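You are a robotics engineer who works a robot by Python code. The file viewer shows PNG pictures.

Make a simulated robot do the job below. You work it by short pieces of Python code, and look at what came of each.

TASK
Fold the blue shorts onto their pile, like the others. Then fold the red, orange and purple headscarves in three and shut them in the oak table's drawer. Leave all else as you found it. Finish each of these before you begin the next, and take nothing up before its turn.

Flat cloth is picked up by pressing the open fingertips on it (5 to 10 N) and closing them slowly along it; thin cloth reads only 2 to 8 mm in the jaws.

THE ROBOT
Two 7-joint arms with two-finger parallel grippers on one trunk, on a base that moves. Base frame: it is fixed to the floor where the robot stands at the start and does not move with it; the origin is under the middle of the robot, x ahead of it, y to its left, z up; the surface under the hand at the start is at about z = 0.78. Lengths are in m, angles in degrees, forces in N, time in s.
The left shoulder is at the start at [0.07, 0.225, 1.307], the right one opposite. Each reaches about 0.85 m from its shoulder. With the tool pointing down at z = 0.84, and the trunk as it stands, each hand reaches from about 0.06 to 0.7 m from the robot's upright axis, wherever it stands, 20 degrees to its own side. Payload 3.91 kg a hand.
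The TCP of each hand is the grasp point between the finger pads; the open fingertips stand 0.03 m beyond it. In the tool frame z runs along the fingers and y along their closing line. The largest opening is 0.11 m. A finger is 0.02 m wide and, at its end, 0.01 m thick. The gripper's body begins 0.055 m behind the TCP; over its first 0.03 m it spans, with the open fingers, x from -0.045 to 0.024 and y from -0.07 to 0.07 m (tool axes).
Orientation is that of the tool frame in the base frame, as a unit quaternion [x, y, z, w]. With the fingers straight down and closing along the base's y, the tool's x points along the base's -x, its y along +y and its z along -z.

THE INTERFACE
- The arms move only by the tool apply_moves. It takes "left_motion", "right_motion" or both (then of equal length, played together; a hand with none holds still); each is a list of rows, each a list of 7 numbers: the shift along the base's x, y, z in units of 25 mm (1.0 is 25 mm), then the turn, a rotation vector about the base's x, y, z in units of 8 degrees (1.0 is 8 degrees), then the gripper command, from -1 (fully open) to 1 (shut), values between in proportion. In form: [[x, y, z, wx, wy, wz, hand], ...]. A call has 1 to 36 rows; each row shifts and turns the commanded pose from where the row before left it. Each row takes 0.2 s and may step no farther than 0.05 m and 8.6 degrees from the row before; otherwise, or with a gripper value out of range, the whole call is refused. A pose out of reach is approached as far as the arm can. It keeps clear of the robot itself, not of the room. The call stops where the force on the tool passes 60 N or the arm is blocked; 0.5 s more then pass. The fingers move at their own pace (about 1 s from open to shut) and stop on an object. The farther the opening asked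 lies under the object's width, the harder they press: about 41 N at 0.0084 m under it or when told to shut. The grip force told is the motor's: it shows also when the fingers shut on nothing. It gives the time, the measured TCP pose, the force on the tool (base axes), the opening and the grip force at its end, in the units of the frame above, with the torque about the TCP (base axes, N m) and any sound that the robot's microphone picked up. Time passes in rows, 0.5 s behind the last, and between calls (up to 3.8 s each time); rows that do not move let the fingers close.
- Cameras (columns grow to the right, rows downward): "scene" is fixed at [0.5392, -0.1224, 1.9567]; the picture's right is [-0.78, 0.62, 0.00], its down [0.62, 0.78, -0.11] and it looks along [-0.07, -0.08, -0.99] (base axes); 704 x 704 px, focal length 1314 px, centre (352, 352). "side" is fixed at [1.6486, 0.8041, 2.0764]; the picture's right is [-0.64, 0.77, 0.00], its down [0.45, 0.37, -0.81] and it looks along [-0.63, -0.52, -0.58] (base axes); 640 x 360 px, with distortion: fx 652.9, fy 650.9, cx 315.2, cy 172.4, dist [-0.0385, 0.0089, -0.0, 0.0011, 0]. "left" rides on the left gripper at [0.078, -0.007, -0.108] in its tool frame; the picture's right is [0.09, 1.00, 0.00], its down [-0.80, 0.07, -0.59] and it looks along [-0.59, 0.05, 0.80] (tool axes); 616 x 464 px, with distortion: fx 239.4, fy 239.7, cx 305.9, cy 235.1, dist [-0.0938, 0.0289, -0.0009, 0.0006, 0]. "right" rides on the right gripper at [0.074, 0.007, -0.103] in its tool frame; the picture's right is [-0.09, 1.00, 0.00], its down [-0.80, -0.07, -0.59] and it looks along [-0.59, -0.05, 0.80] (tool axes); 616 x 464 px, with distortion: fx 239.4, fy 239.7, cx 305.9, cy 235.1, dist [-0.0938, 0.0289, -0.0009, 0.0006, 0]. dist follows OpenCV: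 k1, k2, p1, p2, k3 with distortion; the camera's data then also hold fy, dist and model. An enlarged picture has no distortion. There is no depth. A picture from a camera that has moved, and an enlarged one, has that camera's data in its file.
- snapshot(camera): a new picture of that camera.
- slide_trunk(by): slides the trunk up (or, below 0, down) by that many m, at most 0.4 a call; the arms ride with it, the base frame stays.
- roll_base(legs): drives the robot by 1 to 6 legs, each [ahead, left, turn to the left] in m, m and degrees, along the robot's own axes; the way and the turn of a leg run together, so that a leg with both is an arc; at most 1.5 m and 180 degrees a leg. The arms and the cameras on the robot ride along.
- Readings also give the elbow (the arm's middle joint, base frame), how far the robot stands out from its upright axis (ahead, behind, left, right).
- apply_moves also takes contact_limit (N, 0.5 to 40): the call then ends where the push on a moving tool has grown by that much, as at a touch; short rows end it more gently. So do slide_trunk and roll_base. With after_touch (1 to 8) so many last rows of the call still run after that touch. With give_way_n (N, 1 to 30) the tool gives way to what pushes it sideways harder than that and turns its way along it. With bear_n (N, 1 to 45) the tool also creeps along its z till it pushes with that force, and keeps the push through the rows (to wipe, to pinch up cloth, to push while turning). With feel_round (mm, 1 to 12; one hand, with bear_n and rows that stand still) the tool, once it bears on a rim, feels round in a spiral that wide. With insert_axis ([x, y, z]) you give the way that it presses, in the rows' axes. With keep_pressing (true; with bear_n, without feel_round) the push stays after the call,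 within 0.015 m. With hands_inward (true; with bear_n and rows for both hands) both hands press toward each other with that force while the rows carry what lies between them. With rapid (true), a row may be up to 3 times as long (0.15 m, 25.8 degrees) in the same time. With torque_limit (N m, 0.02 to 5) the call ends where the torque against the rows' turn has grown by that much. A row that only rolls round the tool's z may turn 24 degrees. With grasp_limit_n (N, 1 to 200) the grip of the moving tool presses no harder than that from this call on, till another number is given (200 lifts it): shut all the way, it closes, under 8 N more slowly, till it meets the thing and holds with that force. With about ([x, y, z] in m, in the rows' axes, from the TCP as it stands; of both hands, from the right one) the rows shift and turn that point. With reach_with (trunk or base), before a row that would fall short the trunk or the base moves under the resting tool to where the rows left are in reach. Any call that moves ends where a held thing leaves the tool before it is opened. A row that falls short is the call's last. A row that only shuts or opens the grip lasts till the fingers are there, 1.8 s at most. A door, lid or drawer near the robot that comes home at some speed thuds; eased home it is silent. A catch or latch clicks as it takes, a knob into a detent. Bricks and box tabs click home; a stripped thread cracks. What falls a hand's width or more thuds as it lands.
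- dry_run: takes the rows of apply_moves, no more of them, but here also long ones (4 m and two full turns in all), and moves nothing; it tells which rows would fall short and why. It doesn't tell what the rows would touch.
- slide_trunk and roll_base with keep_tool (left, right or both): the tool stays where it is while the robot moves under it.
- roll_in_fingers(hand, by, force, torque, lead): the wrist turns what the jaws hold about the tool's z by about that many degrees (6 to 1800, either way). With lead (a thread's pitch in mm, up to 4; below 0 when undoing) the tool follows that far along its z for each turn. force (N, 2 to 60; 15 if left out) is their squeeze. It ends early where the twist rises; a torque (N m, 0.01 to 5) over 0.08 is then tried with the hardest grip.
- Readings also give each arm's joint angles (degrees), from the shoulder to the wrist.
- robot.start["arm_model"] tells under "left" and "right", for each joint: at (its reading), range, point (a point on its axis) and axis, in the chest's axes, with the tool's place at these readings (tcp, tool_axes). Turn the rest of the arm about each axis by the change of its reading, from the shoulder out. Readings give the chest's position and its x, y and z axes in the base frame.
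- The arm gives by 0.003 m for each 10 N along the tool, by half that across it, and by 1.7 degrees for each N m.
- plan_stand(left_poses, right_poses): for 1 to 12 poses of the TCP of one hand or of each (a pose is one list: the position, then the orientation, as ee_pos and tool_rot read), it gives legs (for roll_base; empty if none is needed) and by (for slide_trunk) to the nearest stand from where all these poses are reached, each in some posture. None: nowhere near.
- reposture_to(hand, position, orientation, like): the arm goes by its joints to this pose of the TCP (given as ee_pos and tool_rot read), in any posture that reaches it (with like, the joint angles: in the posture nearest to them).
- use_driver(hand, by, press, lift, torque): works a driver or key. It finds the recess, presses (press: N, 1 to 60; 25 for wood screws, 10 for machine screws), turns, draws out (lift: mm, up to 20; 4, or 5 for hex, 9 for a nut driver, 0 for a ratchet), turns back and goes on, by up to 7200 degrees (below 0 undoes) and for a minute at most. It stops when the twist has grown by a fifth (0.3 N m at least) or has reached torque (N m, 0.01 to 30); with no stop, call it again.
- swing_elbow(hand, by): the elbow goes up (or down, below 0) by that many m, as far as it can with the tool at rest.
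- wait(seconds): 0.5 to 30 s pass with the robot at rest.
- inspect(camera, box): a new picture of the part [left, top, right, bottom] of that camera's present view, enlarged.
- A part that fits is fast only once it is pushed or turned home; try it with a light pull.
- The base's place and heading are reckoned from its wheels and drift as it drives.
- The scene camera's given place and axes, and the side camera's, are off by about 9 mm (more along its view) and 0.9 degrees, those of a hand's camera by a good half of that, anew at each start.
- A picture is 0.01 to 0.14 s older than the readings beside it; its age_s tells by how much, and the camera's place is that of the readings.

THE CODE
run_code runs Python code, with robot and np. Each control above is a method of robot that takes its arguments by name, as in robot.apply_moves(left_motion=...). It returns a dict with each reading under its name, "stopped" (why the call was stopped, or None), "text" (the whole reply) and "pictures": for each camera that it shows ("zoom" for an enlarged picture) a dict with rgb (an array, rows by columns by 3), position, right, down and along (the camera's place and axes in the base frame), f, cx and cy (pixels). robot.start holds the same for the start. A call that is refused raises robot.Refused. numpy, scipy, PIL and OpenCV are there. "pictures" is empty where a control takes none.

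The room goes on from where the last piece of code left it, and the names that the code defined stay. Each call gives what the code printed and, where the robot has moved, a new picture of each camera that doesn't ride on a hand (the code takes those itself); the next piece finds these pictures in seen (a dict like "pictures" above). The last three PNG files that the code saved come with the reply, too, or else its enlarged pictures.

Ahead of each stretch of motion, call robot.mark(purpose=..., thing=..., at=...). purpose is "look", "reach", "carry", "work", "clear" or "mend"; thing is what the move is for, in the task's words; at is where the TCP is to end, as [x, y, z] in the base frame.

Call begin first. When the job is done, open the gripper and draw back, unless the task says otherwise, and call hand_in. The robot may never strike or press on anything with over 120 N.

Request:
begin()

```text
The code runs in /workdir/runs/start0.
time: 0.0
left_ee_pos: [0.4434, -0.0009, 0.9167]
left_tool_rot: [0.0, 1.0, 0.001, 0.0]
left_force: [0.0, 0.0, 0.0]
left_wrist_torque: [0.0, 0.0, 0.0]
left_width: 0.11
left_finger_force: 0.1
left_joint angles: [11.4, -5.1, -32.8, 95.2, 6.0, -107.5, 27.3]
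left_elbow: [0.145, 0.187, 1.019]
right_ee_pos: [0.3751, -0.446, 1.0218]
right_tool_rot: [0.0, 1.0, 0.0, -0.001]
right_force: [0.0, 0.0, 0.0]
right_wrist_torque: [0.0, 0.0, 0.0]
right_width: 0.11
right_finger_force: 0.0
right_joint angles: [-14.1, 106.8, -1.7, 111.5, -68.8, 9.2, 115.2]
right_elbow: [0.11, -0.512, 1.386]
trunk travel left (down, up): [-0.802, 0.138]
robot x, y, heading: [-0.0002, 0.0029, -0.2]
stands out: [0.49, 0.26, 0.28, 0.59]
chest position: [0.0039, -0.0029, 1.3071]
chest axes: [[1.0, 0.0, -0.003], [0.0, 1.0, 0.0022], [0.003, -0.0022, 1.0]]
at 0 s; pictures: scene, side
```

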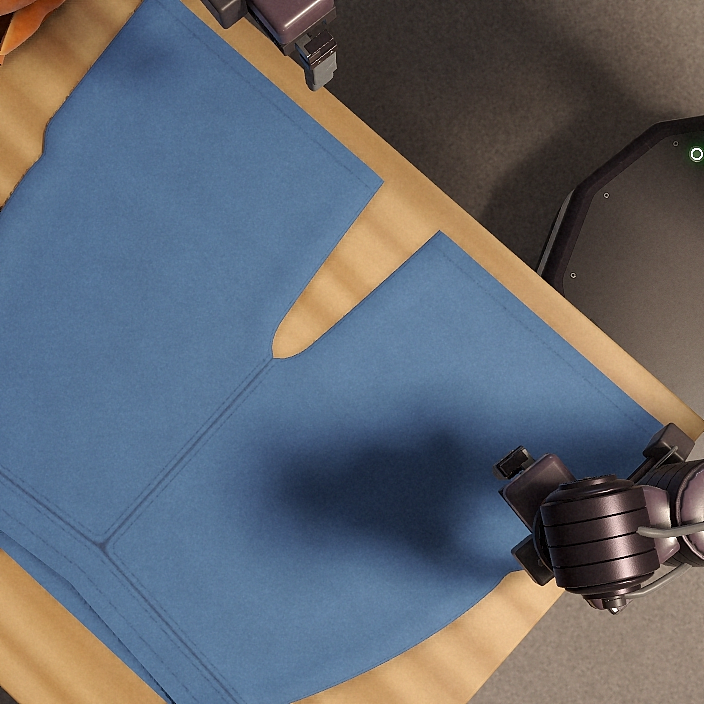

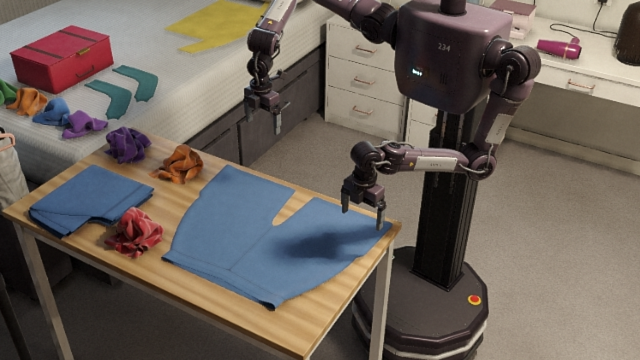

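```python
from PIL import Image
import cv2, json
s=robot.start
print(s.keys())
for k,v in s.items():
    if k not in('pictures','text'): print(k,v)
for c,p in s['pictures'].items():
    print(c,{k:v for k,v in p.items() if k!='rgb'})
def save(p,name):
    Image.fromarray(p['rgb'] if isinstance(p,dict) else p).save(name)
r=robot.inspect(camera='side',box=[0,120,220,290]); print(r['text']); save(r['pictures']['zoom'],'a.png')
l=robot.snapshot(camera='left'); save(l['pictures']['left'],'b.png')
rr=robot.snapshot(camera='right'); save(rr['pictures']['right'],'c.png')
```

```text
dict_keys(['stopped', 'text', 'time', 'left_ee_pos', 'left_tool_rot', 'left_force', 'left_wrist_torque', 'left_width', 'left_finger_force', 'left_joint angles', 'left_elbow', 'right_ee_pos', 'right_tool_rot', 'right_force', 'right_wrist_torque', 'right_width', 'right_finger_force', 'right_joint angles', 'right_elbow', 'trunk travel left (down, up)', 'robot x, y, heading', 'stands out', 'chest position', 'chest axes', 'pictures', 'arm_model'])
stopped None
time 0.0
left_ee_pos [0.4434, -0.0009, 0.9167]
left_tool_rot [0.0, 1.0, 0.001, 0.0]
left_force [0.0, 0.0, 0.0]
left_wrist_torque [0.0, 0.0, 0.0]
left_width 0.11
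left_finger_force 0.1
left_joint angles [11.4, -5.1, -32.8, 95.2, 6.0, -107.5, 27.3]
left_elbow [0.145, 0.187, 1.019]
right_ee_pos [0.3751, -0.446, 1.0218]
right_tool_rot [0.0, 1.0, 0.0, -0.001]
right_force [0.0, 0.0, 0.0]
right_wrist_torque [0.0, 0.0, 0.0]
right_width 0.11
right_finger_force 0.0
right_joint angles [-14.1, 106.8, -1.7, 111.5, -68.8, 9.2, 115.2]
right_elbow [0.11, -0.512, 1.386]
trunk travel left (down, up) [-0.802, 0.138]
robot x, y, heading [-0.0002, 0.0029, -0.2]
stands out [0.49, 0.26, 0.28, 0.59]
chest position [0.0039, -0.0029, 1.3071]
chest axes [[1.0, 0.0, -0.003], [0.0, 1.0, 0.0022], [0.003, -0.0022, 1.0]]
arm_model {'left': {'at': [11.35, -5.14, -32.75, 95.25, 6.01, -107.53, 27.34], 'range': [[-66.0, 170.0], [-23.0, 147.0], [-147.0, 147.0], [2.0, 144.0], [-84.0, 84.0], [-115.0, 115.0], [-172.0, 172.0]], 'point': [[0.0661, 0.1579, 0.0001], [0.0661, 0.2279, -0.0001], [0.084, 0.2196, -0.0879], [0.142, 0.1896, -0.2885], [0.3734, 0.0364, -0.2206], [0.4368, 0.0036, -0.1976], [0.4371, 0.0035, -0.2526]], 'axis': [[0.0, -1.0, 0.0022], [0.9798, 0.0004, 0.1998], [-0.199, 0.0917, 0.9757], [-0.5451, -0.8377, -0.0325], [-0.2726, 0.1405, 0.9518], [-0.4591, -0.8884, -0.0003], [-0.0053, 0.0024, 1.0]], 'slides': [False, False, False, False, False, False, False], 'tcp': [0.4379, 0.0032, -0.3876], 'tool_axes': [[-1.0, -0.0002, -0.0053], [-0.0002, 1.0, -0.0024], [0.0053, -0.0024, -1.0]]}, 'right': {'at': [-14.08, 106.84, -1.74, 111.54, -68.83, 9.15, 115.16], 'range': [[-66.0, 170.0], [-23.0, 147.0], [-147.0, 147.0], [2.0, 144.0], [-84.0, 84.0], [-115.0, 115.0], [-172.0, 172.0]], 'point': [[0.0661, -0.1521, 0.0007], [0.0661, -0.2221, 0.0009], [0.0723, -0.3082, 0.0264], [0.1062, -0.5093, 0.0805], [0.3626, -0.4295, -0.017], [0.3681, -0.4407, -0.091], [0.3683, -0.4409,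 -0.146]], 'axis': [[0.0, -1.0, 0.0022], [-0.9707, 0.0005, 0.2403], [0.0696, -0.9565, 0.2834], [0.2594, 0.2916, 0.9207], [0.4185, -0.8931, 0.165], [0.9053, 0.4247, 0.0026], [0.0049, -0.0043, -1.0]], 'slides': [False, False, False, False, False, False, False], 'tcp': [0.369, -0.4415, -0.281], 'tool_axes': [[-1.0, 0.0005, -0.0049], [0.0005, 1.0, -0.0043], [0.0049, -0.0043, -1.0]]}}
scene {'position': array([ 0.5392, -0.1224,  1.9567]), 'right': array([-0.7835,  0.6214,  0.    ]), 'down': array([ 0.6179,  0.7792, -0.1054]), 'along': array([-0.0655, -0.0826, -0.9944]), 'f': 1313.7, 'cx': 352.0, 'cy': 352.0, 'age_s': 0.109}
right {'position': array([ 0.3016, -0.4392,  1.1262]), 'right': array([8.780e-02, 9.962e-01, 9.000e-04]), 'down': array([ 0.8018, -0.0712,  0.5933]), 'along': array([ 0.5911, -0.0514, -0.805 ]), 'f': 239.4, 'cx': 305.9, 'cy': 235.1, 'fy': 239.7, 'dist': array([-0.0938,  0.0289, -0.0009,  0.0006,  0.    ]), 'model': 'radial', 'age_s': 0.1}
left {'position': array([ 0.366 , -0.0082,  1.0251]), 'right': array([-0.089 ,  0.996 ,  0.0029]), 'down': array([0.8015, 0.0699, 0.5938]), 'along': array([ 0.5913,  0.0551, -0.8046]), 'f': 239.4, 'cx': 305.9, 'cy': 235.1, 'fy': 239.7, 'dist': array([-0.0938,  0.0289, -0.0009,  0.0006,  0.    ]), 'model': 'radial', 'age_s': 0.089}
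side {'position': array([1.6486, 0.8041, 2.0764]), 'right': array([-0.6355,  0.7721,  0.    ]), 'down': array([ 0.4511,  0.3713, -0.8115]), 'along': array([-0.6266, -0.5157, -0.5843]), 'f': 652.9, 'cx': 315.2, 'cy': 172.4, 'fy': 650.9, 'dist': array([-0.0385,  0.0089, -0.    ,  0.0011,  0.    ]), 'model': 'radial', 'age_s': 0.083}
2.08 times; it has an f, cx and cy of its own
at 0 s; pictures: a.png, b.png, c.png
```

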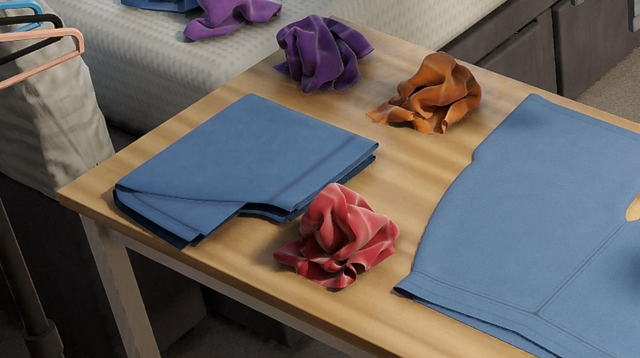

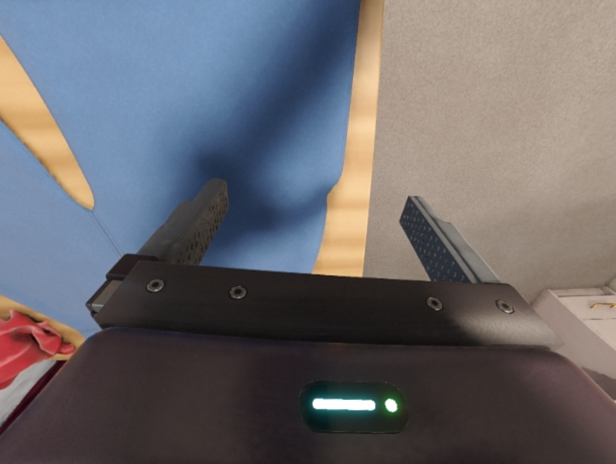

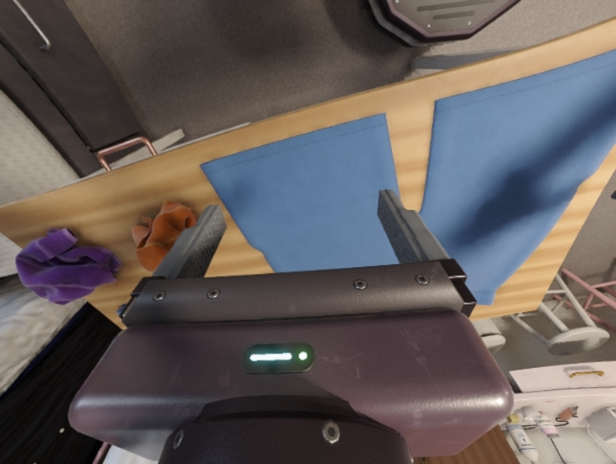

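```python
from scipy.spatial.transform import Rotation as Rot
def K_of(p):
    return np.array([[p['f'],0,p['cx']],[0,p.get('fy',p['f']),p['cy']],[0,0,1.]])
def D_of(p):
    d=p.get('dist',None)
    return np.zeros(5) if d is None else np.array(d,float)
def ray(p,u,v):
    n=cv2.undistortPoints(np.array([[[u,v]]],float),K_of(p),D_of(p))[0,0]
    d=n[0]*np.array(p['right'])+n[1]*np.array(p['down'])+np.array(p['along'])
    return d/np.linalg.norm(d)
def px2w(p,u,v,z=0.78):
    d=ray(p,u,v); o=np.array(p['position']); return o+d*(z-o[2])/d[2]
def w2px(p,P):
    P=np.asarray(P,float); Q=P-np.array(p['position'])
    X=Q@np.array(p['right']);Y=Q@np.array(p['down']);Z=Q@np.array(p['along'])
    Zs=np.where(Z>1e-3,Z,1e-3)
    x=X/Zs;y=Y/Zs;k1,k2,p1,p2,k3=D_of(p)
    r2=x*x+y*y;g=1+k1*r2+k2*r2**2+k3*r2**3
    xd=x*g+2*p1*x*y+p2*(r2+2*x*x);yd=y*g+p1*(r2+2*y*y)+2*p2*x*y
    u=p['f']*xd+p['cx'];v=p.get('fy',p['f'])*yd+p['cy']
    bad=(Z<=1e-3)|(r2>4.5)
    return np.stack([np.where(bad,-1e4,u),np.where(bad,-1e4,v)],-1)
def ortho(p,xr,yr,z=0.78,res=0.001,grid=0.1):
    # picture: up = +x, left = +y
    xs=np.arange(xr[1],xr[0],-res);ys=np.arange(yr[1],yr[0],-res)
    X,Y=np.meshgrid(xs,ys,indexing='ij')
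    uv=w2px(p,np.stack([X,Y,np.full_like(X,z)],-1)).astype(np.float32)
    im=cv2.remap(p['rgb'],uv[...,0],uv[...,1],cv2.INTER_CUBIC).copy()
    if grid:
        ov=im.copy()
        for gx in np.arange(np.ceil(xr[0]/grid)*grid,xr[1],grid):
            r=int(round((xr[1]-gx)/res)); cv2.line(ov,(0,r),(im.shape[1],r),(255,255,255),1); cv2.putText(ov,'%.2f'%gx,(2,r-2),0,0.4,(255,255,0),1); cv2.putText(im,'%.2f'%gx,(2,r-2),0,0.4,(255,255,0),1)
        for gy in np.arange(np.ceil(yr[0]/grid)*grid,yr[1],grid):
            c=int(round((yr[1]-gy)/res)); cv2.line(ov,(c,0),(c,im.shape[0]),(255,255,255),1); cv2.putText(ov,'%.2f'%gy,(c+2,12),0,0.4,(255,255,0),1); cv2.putText(im,'%.2f'%gy,(c+2,12),0,0.4,(255,255,0),1)
        im=cv2.addWeighted(im,0.7,ov,0.3,0)
    return im
def tri(obs):
    A=np.zeros((3,3));b=np.zeros(3)
    for p,u,v in obs:
        d=ray(p,u,v);M=np.eye(3)-np.outer(d,d);A+=M;b+=M@np.array(p['position'])
    X=np.linalg.solve(A,b)
    return X,[np.round(w2px(p,X)-[u,v],1) for p,u,v in obs]
P0=s['pictures']
save(ortho(P0['scene'],(0.1,1.1),(-1.15,0.25),res=0.00125),'a.png')
save(ortho(P0['side'],(0.1,1.1),(-1.15,0.25),res=0.00125),'b.png')
save(ortho(P0['right'],(0.1,1.1),(-1.15,0.25),res=0.00125),'c.png')
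```

```text
at 0 s; pictures: a.png, b.png, c.png
```

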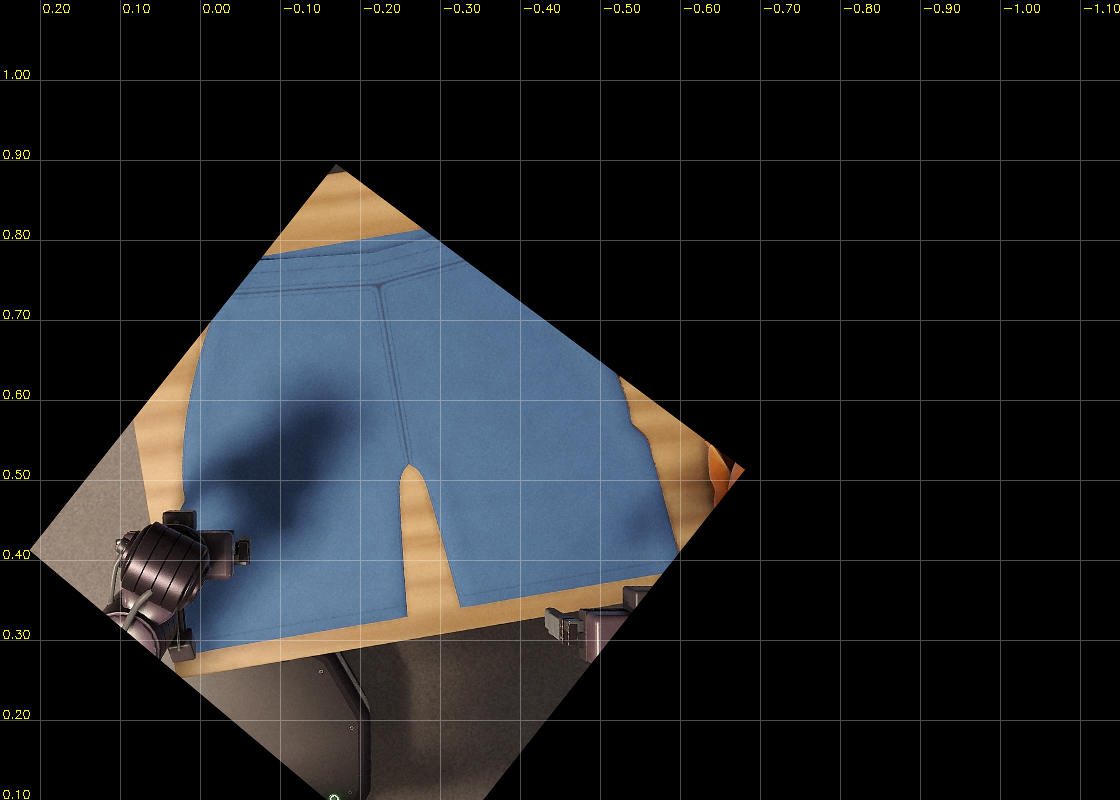

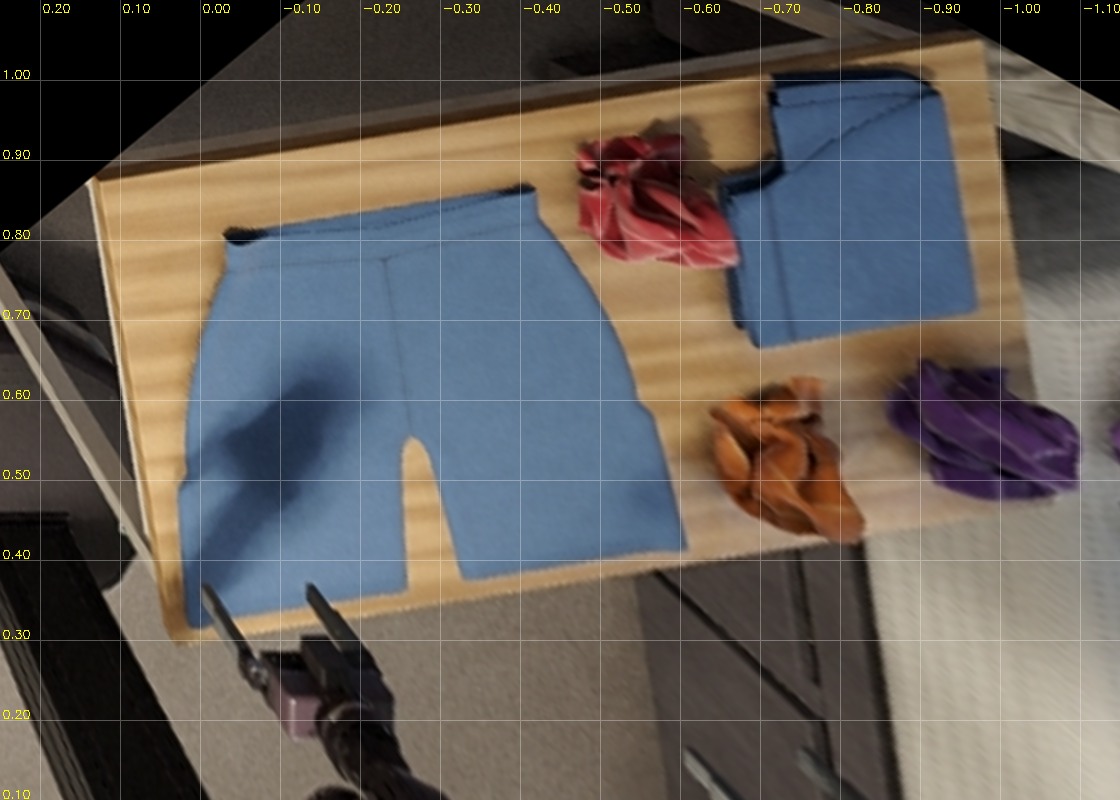

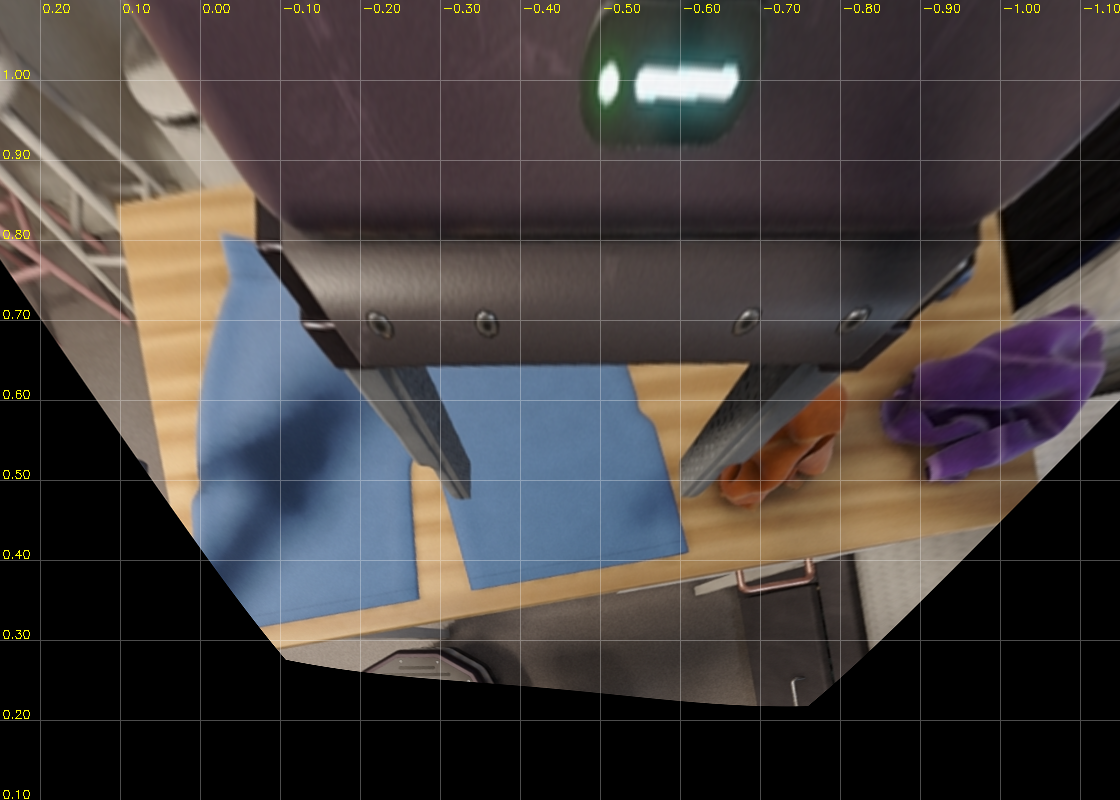

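```python
r=robot.inspect(camera='side',box=[20,155,165,250]); Z1=r['pictures']['zoom']; save(cv2.resize(Z1['rgb'],None,fx=1.7,fy=1.7,interpolation=cv2.INTER_CUBIC),'a.png'); print(r['text'],Z1['rgb'].shape)
r=robot.inspect(camera='side',box=[25,195,95,245]); Z2=r['pictures']['zoom']; save(cv2.resize(Z2['rgb'],None,fx=1.7,fy=1.7,interpolation=cv2.INTER_CUBIC),'b.png'); print(r['text'],Z2['rgb'].shape)
r=robot.inspect(camera='right',box=[0,80,280,260]); Z3=r['pictures']['zoom']; save(cv2.resize(Z3['rgb'],None,fx=1.7,fy=1.7,interpolation=cv2.INTER_CUBIC),'c.png'); print(r['text'],Z3['rgb'].shape)
```

```text
3.73 times; it has an f, cx and cy of its own (358, 640, 3)
7.07 times; it has an f, cx and cy of its own (358, 640, 3)
2.02 times; it has an f, cx and cy of its own (462, 616, 3)
at 0 s; pictures: a.png, b.png, c.png
```

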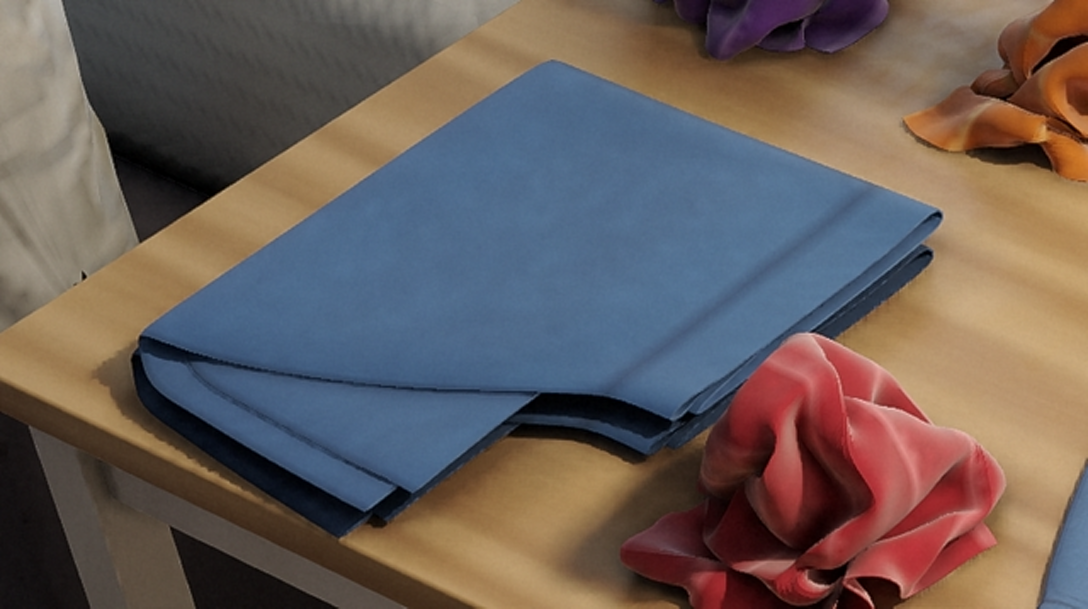

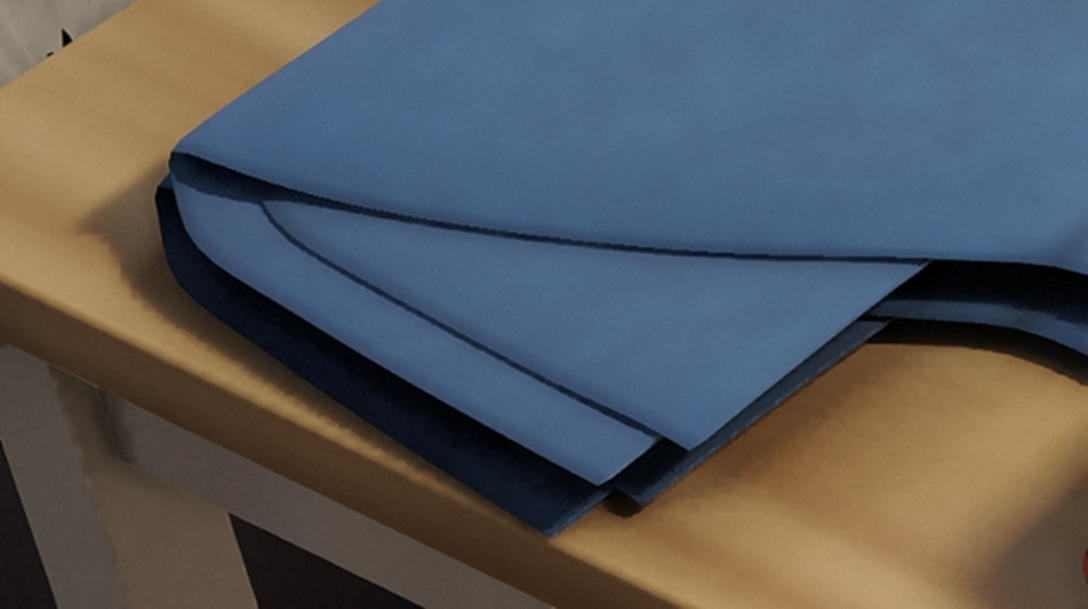

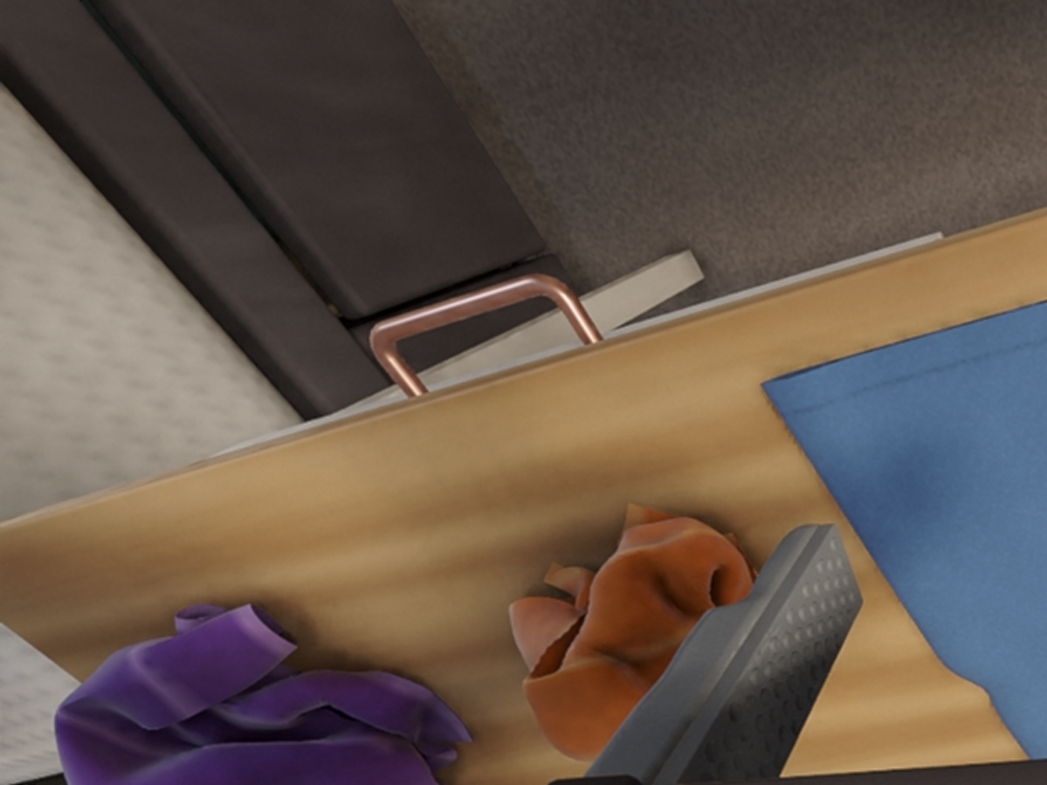

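```python
import time
def zoom(cam,box):
    return robot.inspect(camera=cam,box=[int(b) for b in box])['pictures']['zoom']
def gridimg(p,sc=1.6,step=50):
    im=cv2.resize(p['rgb'],None,fx=sc,fy=sc,interpolation=cv2.INTER_CUBIC); ov=im.copy()
    h,w=p['rgb'].shape[:2]
    for u in range(0,w,step):
        cv2.line(ov,(int((u+.5)*sc),0),(int((u+.5)*sc),im.shape[0]),(255,255,255),1)
    for v in range(0,h,step):
        cv2.line(ov,(0,int((v+.5)*sc)),(im.shape[1],int((v+.5)*sc)),(255,255,255),1)
    im=cv2.addWeighted(im,.8,ov,.2,0)
    for u in range(0,w,step): cv2.putText(im,str(u),(int(u*sc)+2,12),0,0.4,(255,255,0),1)
    for v in range(0,h,step): cv2.putText(im,str(v),(2,int(v*sc)-2),0,0.4,(255,255,0),1)
    return im
Za=zoom('side',[200,150,420,275]); save(cv2.resize(Za['rgb'],None,fx=2,fy=2,interpolation=cv2.INTER_CUBIC),'a.png')
Zb=zoom('side',[0,0,330,185]); save(cv2.resize(Zb['rgb'],None,fx=2,fy=2,interpolation=cv2.INTER_CUBIC),'b.png')
Zc=zoom('side',[140,200,425,360]); save(cv2.resize(Zc['rgb'],None,fx=2,fy=2,interpolation=cv2.INTER_CUBIC),'c.png')
print({k:v for k,v in Za.items() if k!='rgb'})
for uv in [(250,165),(325,115),(325,120),(398,143),(377,345),(487,330),(355,330)]:
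    print(uv,px2w(P0['side'],*uv,z=0).round(3))
```

```text
{'position': array([1.6486, 0.8041, 2.0764]), 'right': array([-0.6355,  0.7721,  0.    ]), 'down': array([ 0.4511,  0.3713, -0.8115]), 'along': array([-0.6266, -0.5157, -0.5843]), 'f': 1861.8, 'cx': 335.1, 'cy': 64.1, 'age_s': 0.083}
(250, 165) [-0.403 -1.352  0.   ]
(325, 115) [-1.089 -1.37   0.   ]
(325, 120) [-1.042 -1.333  0.   ]
(398, 143) [-1.11  -0.843  0.   ]
(377, 345) [ 0.177 -0.088  0.   ]
(487, 330) [-0.17   0.216  0.   ]
(355, 330) [ 0.171 -0.202  0.   ]
at 0 s; pictures: a.png, b.png, c.png
```

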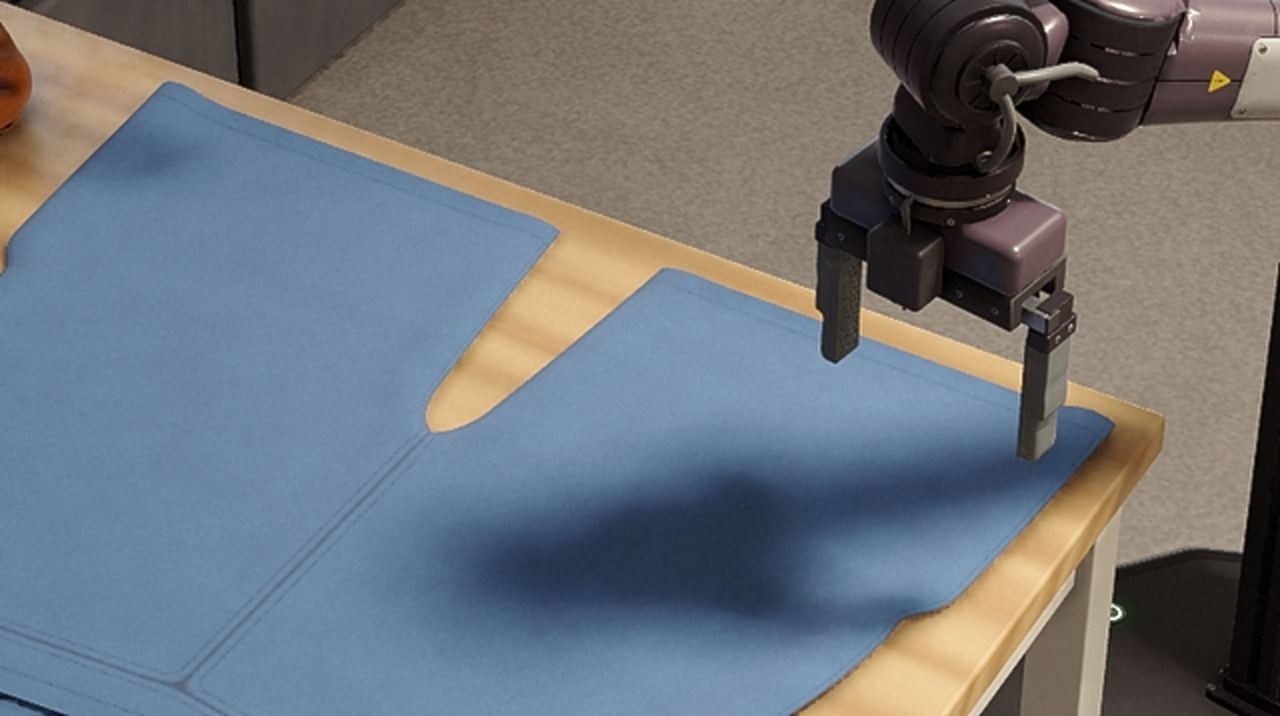

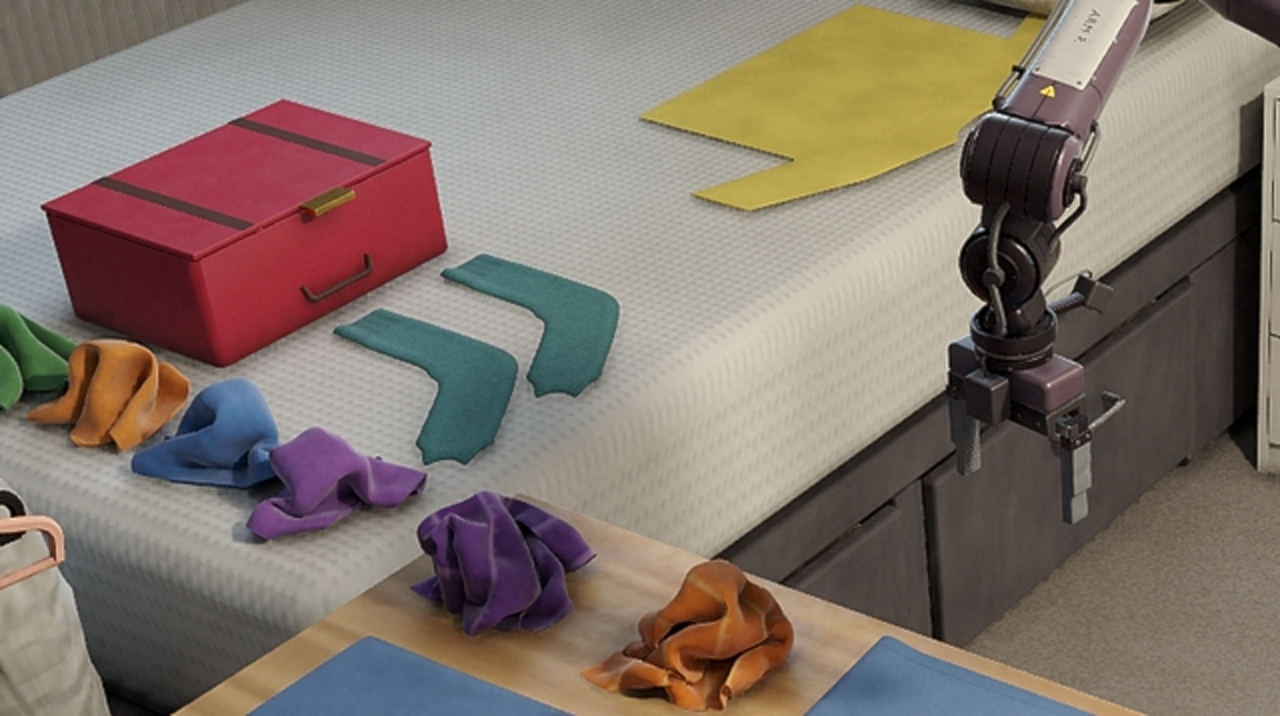

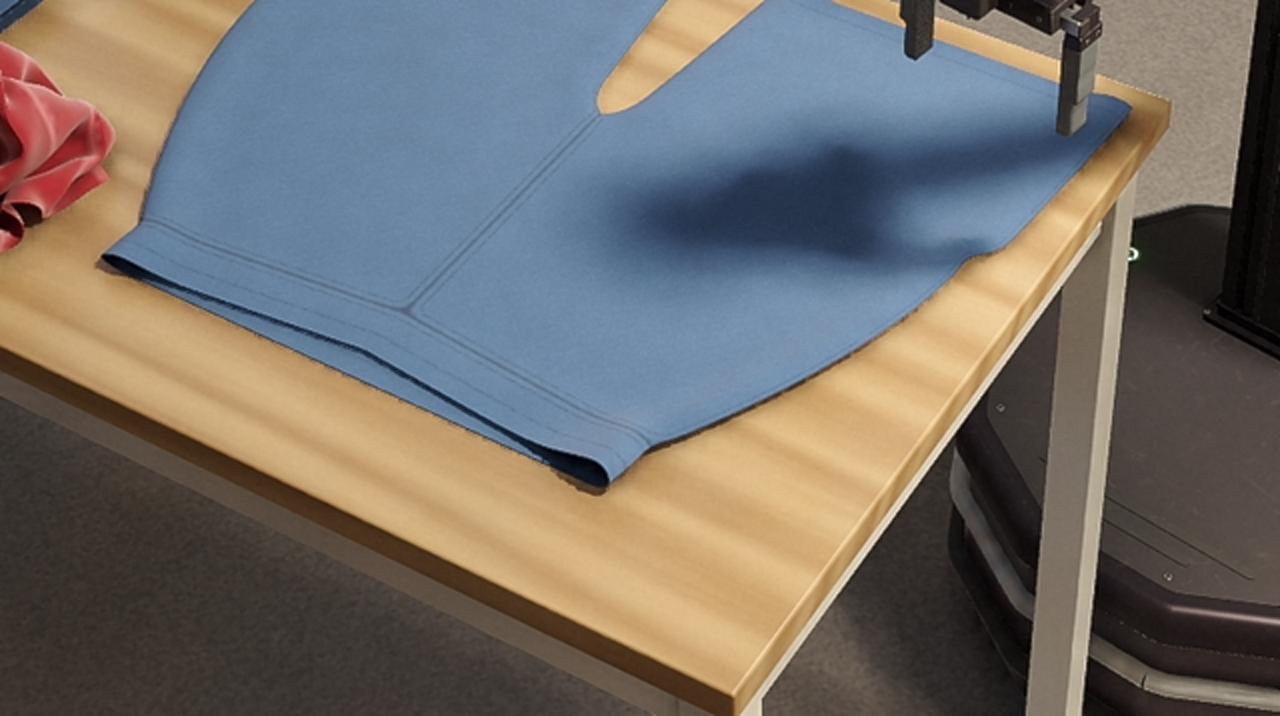

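```python
Zd=zoom('scene',[250,0,470,220+0]); save(cv2.resize(Zd['rgb'],None,fx=1.5,fy=1.5,interpolation=cv2.INTER_CUBIC),'a.png')
Ze=zoom('right',[340,20,616,330]); save(cv2.resize(Ze['rgb'],None,fx=2,fy=2,interpolation=cv2.INTER_CUBIC),'b.png')
Zf=zoom('left',[0,0,440,300]); save(cv2.resize(Zf['rgb'],None,fx=2,fy=2,interpolation=cv2.INTER_CUBIC),'c.png')
for P in [(0.4534,-0.0559,0.8867),(0.4534,0.0641,0.8867)]: print(w2px(Za,P)*2)
for P in [(0.3851,-0.501,0.9918),(0.3851,-0.381,0.9918)]: print(w2px(Zb,P)*2)
for dx in(-.01,.01):
  for dy in (.055,.065): print(dx,dy,w2px(Zd,(0.3751+dx,-0.446+dy,0.9918))*1.5)
for dx in(-.01,.01):
  for dy in (-.055,.055): print('L',dx,dy,w2px(Zf,(0.4434+dx,-0.0009+dy,0.8867))*2)
for dx in(-.01,.01):
  for dy in (.055,): print('R',dx,dy,w2px(Ze,(0.3751+dx,-0.446+dy,0.9918))*2)
```

```text
[858.67978195 339.21844346]
[1054.03955313  437.24666759]
[977.81457468 460.80049845]
[1083.74652726  509.00352048]
-0.01 0.055 [295.93287559 323.36300093]
-0.01 0.065 [335.26090683 371.74294158]
0.01 0.055 [196.0474418  400.13036983]
0.01 0.065 [235.34420442 448.63825588]
L -0.01 -0.055 [632.23122486 530.85089348]
L -0.01 0.055 [1080.73318377  566.86359948]
L 0.01 -0.055 [641.94506726 602.56750643]
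L 0.01 0.055 [1058.23165822  633.41071719]
R -0.01 0.055 [535.48026703 491.30488771]
R 0.01 0.055 [524.12108631 571.2476574 ]
at 0 s; pictures: a.png, b.png, c.png
```

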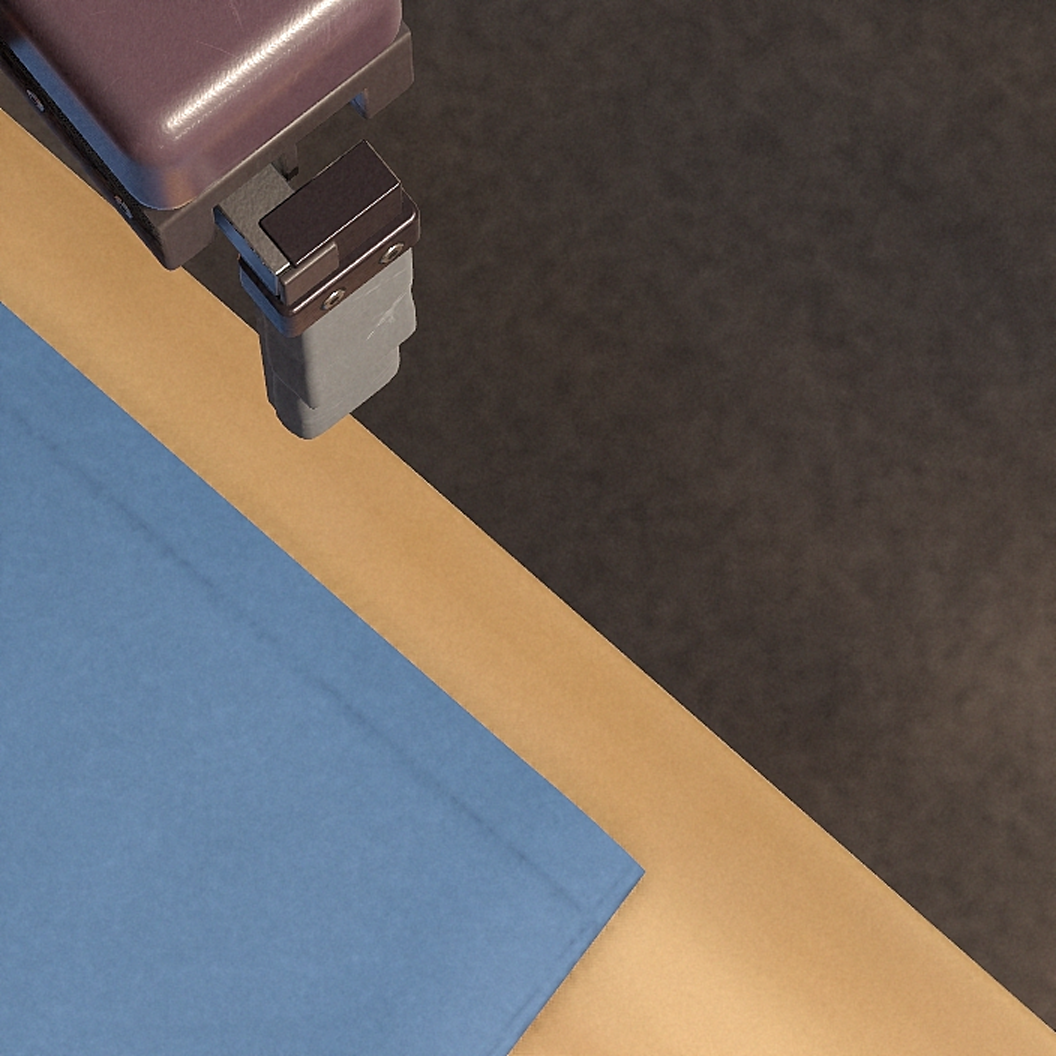

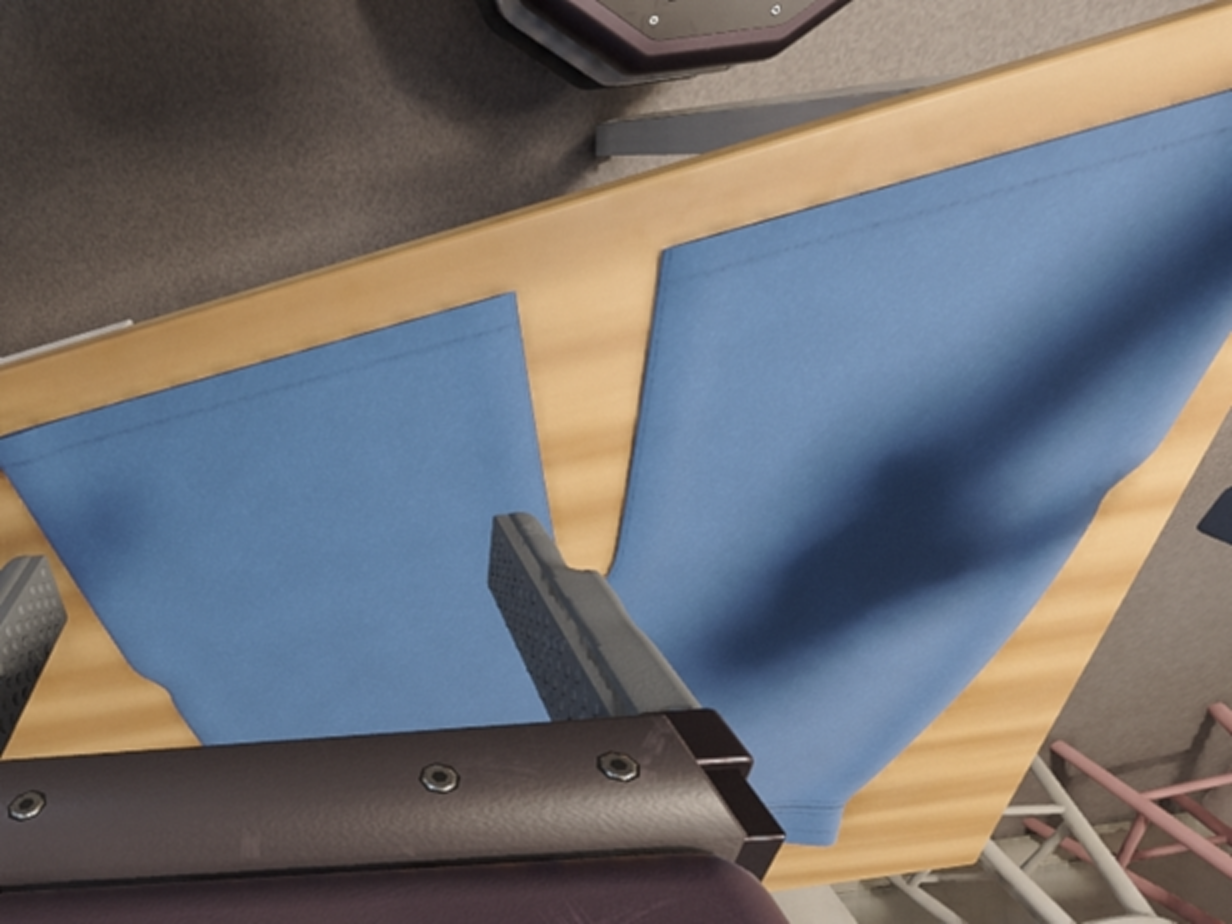

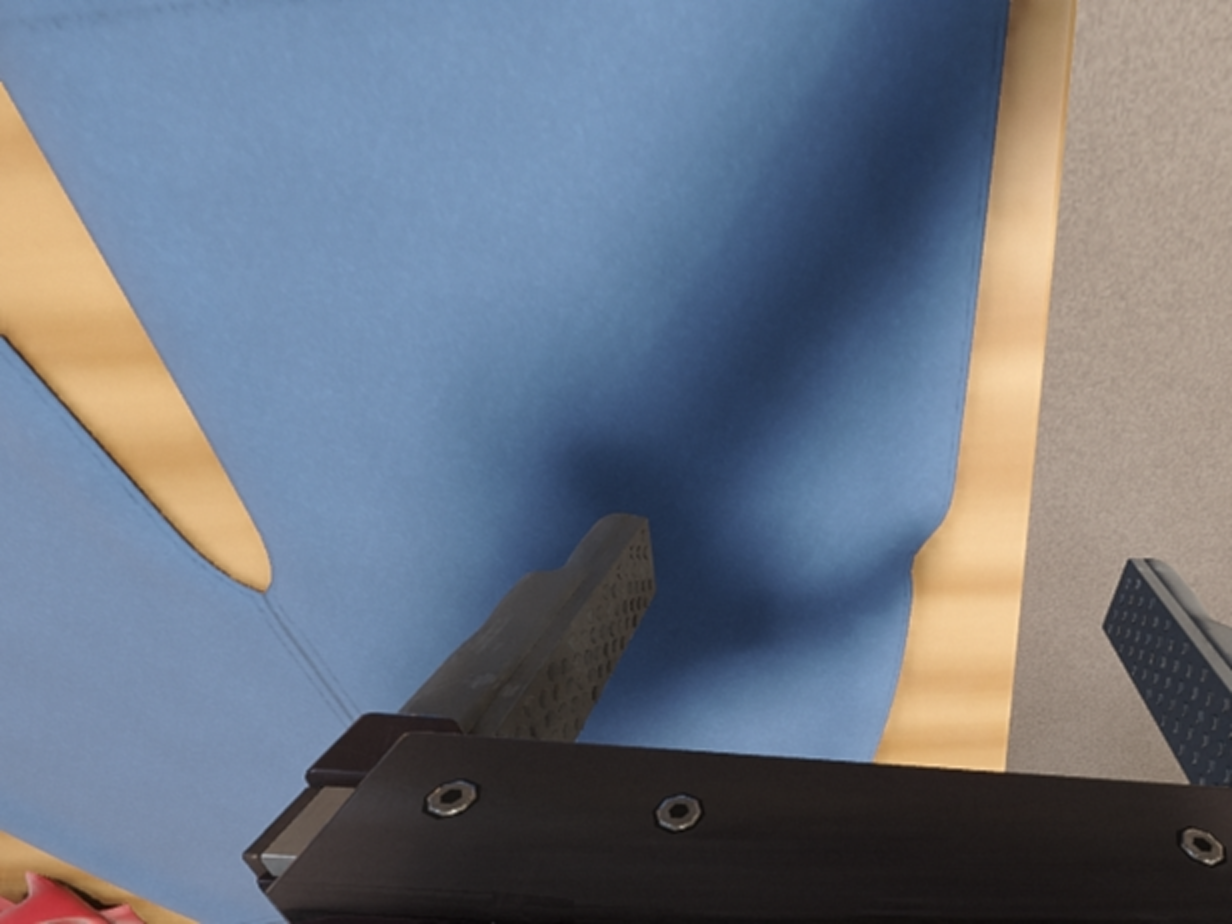

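```python
from scipy.optimize import least_squares
def Rc(p): return np.stack([p['right'],p['down'],p['along']],1)
def corr(p,c):
    R=Rc(p); q=dict(p); q['position']=np.array(p['position'])+R@c[:3]
    R2=R@Rot.from_rotvec(c[3:6]).as_matrix(); q['right'],q['down'],q['along']=R2[:,0],R2[:,1],R2[:,2]; return q
def sc(uv,k): return ((uv[0]+.5)/k-.5,(uv[1]+.5)/k-.5)
OBS=[] # cam,pic,uv,name or xyz, sigma px
def ob(cam,p,uv,k,pt,sg): OBS.append((cam,p,np.array(sc(uv,k)),pt,sg))
for n,uv in dict(A=(559,232),B=(665,268),C=(432,432),D=(182,685),G=(165,82),H=(1113,425),T1=(1164,415),N=(903,620),M=(8,247)).items(): ob('side',Za,uv,2,n,1.5 if n not in 'NM' else 4)
ob('side',Za,(836,362),2,(0.4534,-0.0559,0.8867),1.5);ob('side',Za,(1034,461),2,(0.4534,0.0641,0.8867),1.5)
ob('side',Zb,(966,476),2,(0.3851,-0.501,0.9918),1.5);ob('side',Zb,(1071,523),2,(0.3851,-0.381,0.9918),1.5)
for n,uv in dict(T2=(733,697),WL=(608,487),WR=(100,258),T1=(1170,102),D=(410,311),C=(601,113)).items(): ob('side',Zc,uv,2,n,1.5 if n!='WL' else 3)
ob('side',Z1,(0,380),1.7,'dummy',100)
for n,uv in dict(A=(383,183),B=(440,231),C=(273,357),D=(105,545),N=(521,571)).items(): ob('scene',P0['scene'],uv,1,n,1.5 if n!='N' else 6)
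ob('scene',Zd,(305,439),1.5,(0.3851,-0.381,0.9918),5)
for n,uv in dict(A=(514,293),B=(664,250),T2=(978,864),WL=(835,845),G=(-3,438),N=(1108,490),M=(168,690)).items(): ob('right',Ze,uv,2,n,1.5 if n not in('N','M','G') else 4)
for d,uv in {(-.01,.055):(494,517),(.01,.055):(489,585),(-.01,-.055):(46,557),(.01,-.055):(67,617)}.items(): ob('right',Ze,uv,2,(0.3751+d[0],-0.446+d[1],0.9918),3)
for n,uv in dict(C=(263,592),N=(914,560),A=(-4,330)).items():
    if n!='A': ob('left',Zf,uv,2,n,2 if n=='C' else 6)
for d,uv in {(-.01,-.055):(648,519),(.01,-.055):(655,592),(-.01,.055):(1129,560),(.01,.055):(1103,628)}.items(): ob('left',Zf,uv,2,(0.4434+d[0],-0.0009+d[1],0.8867),3)
OBS=[o for o in OBS if o[3]!='dummy']
CAMS=['scene','side','left','right']
def bundle(OBS,zprior,verbose=True):
    names=sorted({o[3] for o in OBS if isinstance(o[3],str)})
    x0=[np.zeros(24)]
    for n in names:
        o=[o for o in OBS if isinstance(o[3],str) and o[3]==n][0]; x0.append(px2w(o[1],*o[2],z=zprior.get(n,(0.785,0))[0]))
    x0=np.concatenate(x0)
    def res(x,det=False):
        r=[];dd=[]
        for cam,p,uv,pt,sg in OBS:
            i=CAMS.index(cam);q=corr(p,x[6*i:6*i+6])
            P=x[24+3*names.index(pt):27+3*names.index(pt)] if isinstance(pt,str) else np.array(pt)
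            e=w2px(q,P)-uv; r+=list(e/sg); dd.append((cam,pt,e.round(1)))
        for i,c in enumerate(CAMS):
            k=1 if i<2 else .6
            r+=list(x[6*i:6*i+3]/(np.array([.006,.006,.012])*k))+list(x[6*i+3:6*i+6]/(np.radians(.6)*k))
        for j,n in enumerate(names):
            z,sz=zprior.get(n,(0.785,0.004))
            if sz: r.append((x[26+3*j]-z)/sz)
        return dd if det else np.array(r)
    sol=least_squares(res,x0,loss='soft_l1',f_scale=2)
    x=sol.x
    C={c:x[6*i:6*i+6] for i,c in enumerate(CAMS)}; PT={n:x[24+3*j:27+3*j] for j,n in enumerate(names)}
    if verbose:
        for d in res(x,True): print(d)
        for c in C: print(c,(C[c][:3]*1000).round(1),np.degrees(C[c][3:]).round(2))
        for n in PT: print(n,PT[n].round(4))
    return C,PT
ZP=dict(T1=(.78,.003),T2=(.78,.003),WL=(.79,.006),WR=(.787,.005))
CAL,PT=bundle(OBS,ZP)
```

```text
('side', 'A', array([-0.2, -0.3]))
('side', 'B', array([-1.1, -0.3]))
('side', 'C', array([-0.4, -0.1]))
('side', 'D', array([ 0.8, -0. ]))
('side', 'G', array([0.5, 0.5]))
('side', 'H', array([-0.,  0.]))
('side', 'T1', array([-0.1,  0.4]))
('side', 'N', array([ 2. , -2.2]))
('side', 'M', array([1.1, 3.9]))
('side', (0.4534, -0.0559, 0.8867), array([0.8, 0.4]))
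('side', (0.4534, 0.0641, 0.8867), array([-0.7,  0.6]))
('side', (0.3851, -0.501, 0.9918), array([-0.2, -1. ]))
('side', (0.3851, -0.381, 0.9918), array([ 0.2, -0.1]))
('side', 'T2', array([0.8, 0. ]))
('side', 'WL', array([-1.3,  0.3]))
('side', 'WR', array([-0.,  0.]))
('side', 'T1', array([ 0.1, -0.6]))
('side', 'D', array([-0.7, -0.6]))
('side', 'C', array([0. , 0.1]))
('scene', 'A', array([ 0.1, -0.4]))
('scene', 'B', array([-0.2,  0. ]))
('scene', 'C', array([0.7, 0.4]))
('scene', 'D', array([-0.3,  0.3]))
('scene', 'N', array([-10. ,   2.4]))
('scene', (0.3851, -0.381, 0.9918), array([ 0.1, -1.3]))
('right', 'A', array([0.6, 0.4]))
('right', 'B', array([ 0.8, -0.3]))
('right', 'T2', array([-0.9,  0.5]))
('right', 'WL', array([ 0.2, -0.4]))
('right', 'G', array([-3.6,  2.1]))
('right', 'N', array([1. , 0.2]))
('right', 'M', array([-2.8, -0.6]))
('right', (0.3651, -0.391, 0.9918), array([ 0.1, -1. ]))
('right', (0.3851, -0.391, 0.9918), array([-0.8,  0.5]))
('right', (0.3651, -0.501, 0.9918), array([ 0. , -1.8]))
('right', (0.3851, -0.501, 0.9918), array([1.1, 1.3]))
('left', 'C', array([-0.8,  0.6]))
('left', 'N', array([ 0.1, -2.2]))
('left', (0.4334, -0.0559, 0.8867), array([ 0.5, -0.7]))
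('left', (0.4534, -0.0559, 0.8867), array([1.6, 1.4]))
('left', (0.4334, 0.0541, 0.8867), array([-1.1, -1.3]))
('left', (0.4534, 0.0541, 0.8867), array([-1.7,  0.5]))
scene [ -2.1   0.3 -11.6] [-0.22 -0.53  0.23]
side [ 2.6 -0.4  3.5] [ 0.32  0.24 -0.33]
left [-6.1  0.8  9.5] [-0.06 -0.35 -0.17]
right [  4.2  -1.7 -15.6] [ 0.22 -0.07  0.32]
A [ 0.355  -0.329   0.7807]
B [ 0.3427 -0.2612  0.7809]
C [ 0.5338 -0.265   0.7802]
D [ 0.7568 -0.2265  0.7818]
G [ 0.4002 -0.6046  0.786 ]
H [0.2984 0.0163 0.785 ]
M [ 0.5787 -0.5472  0.7877]
N [0.4883 0.0192 0.7832]
T1 [0.2691 0.0301 0.78  ]
T2 [0.8554 0.129  0.7809]
WL [ 0.7951 -0.0218  0.7927]
WR [ 0.8545 -0.4096  0.787 ]
at 0 s; pictures: none, as the robot has not moved
```

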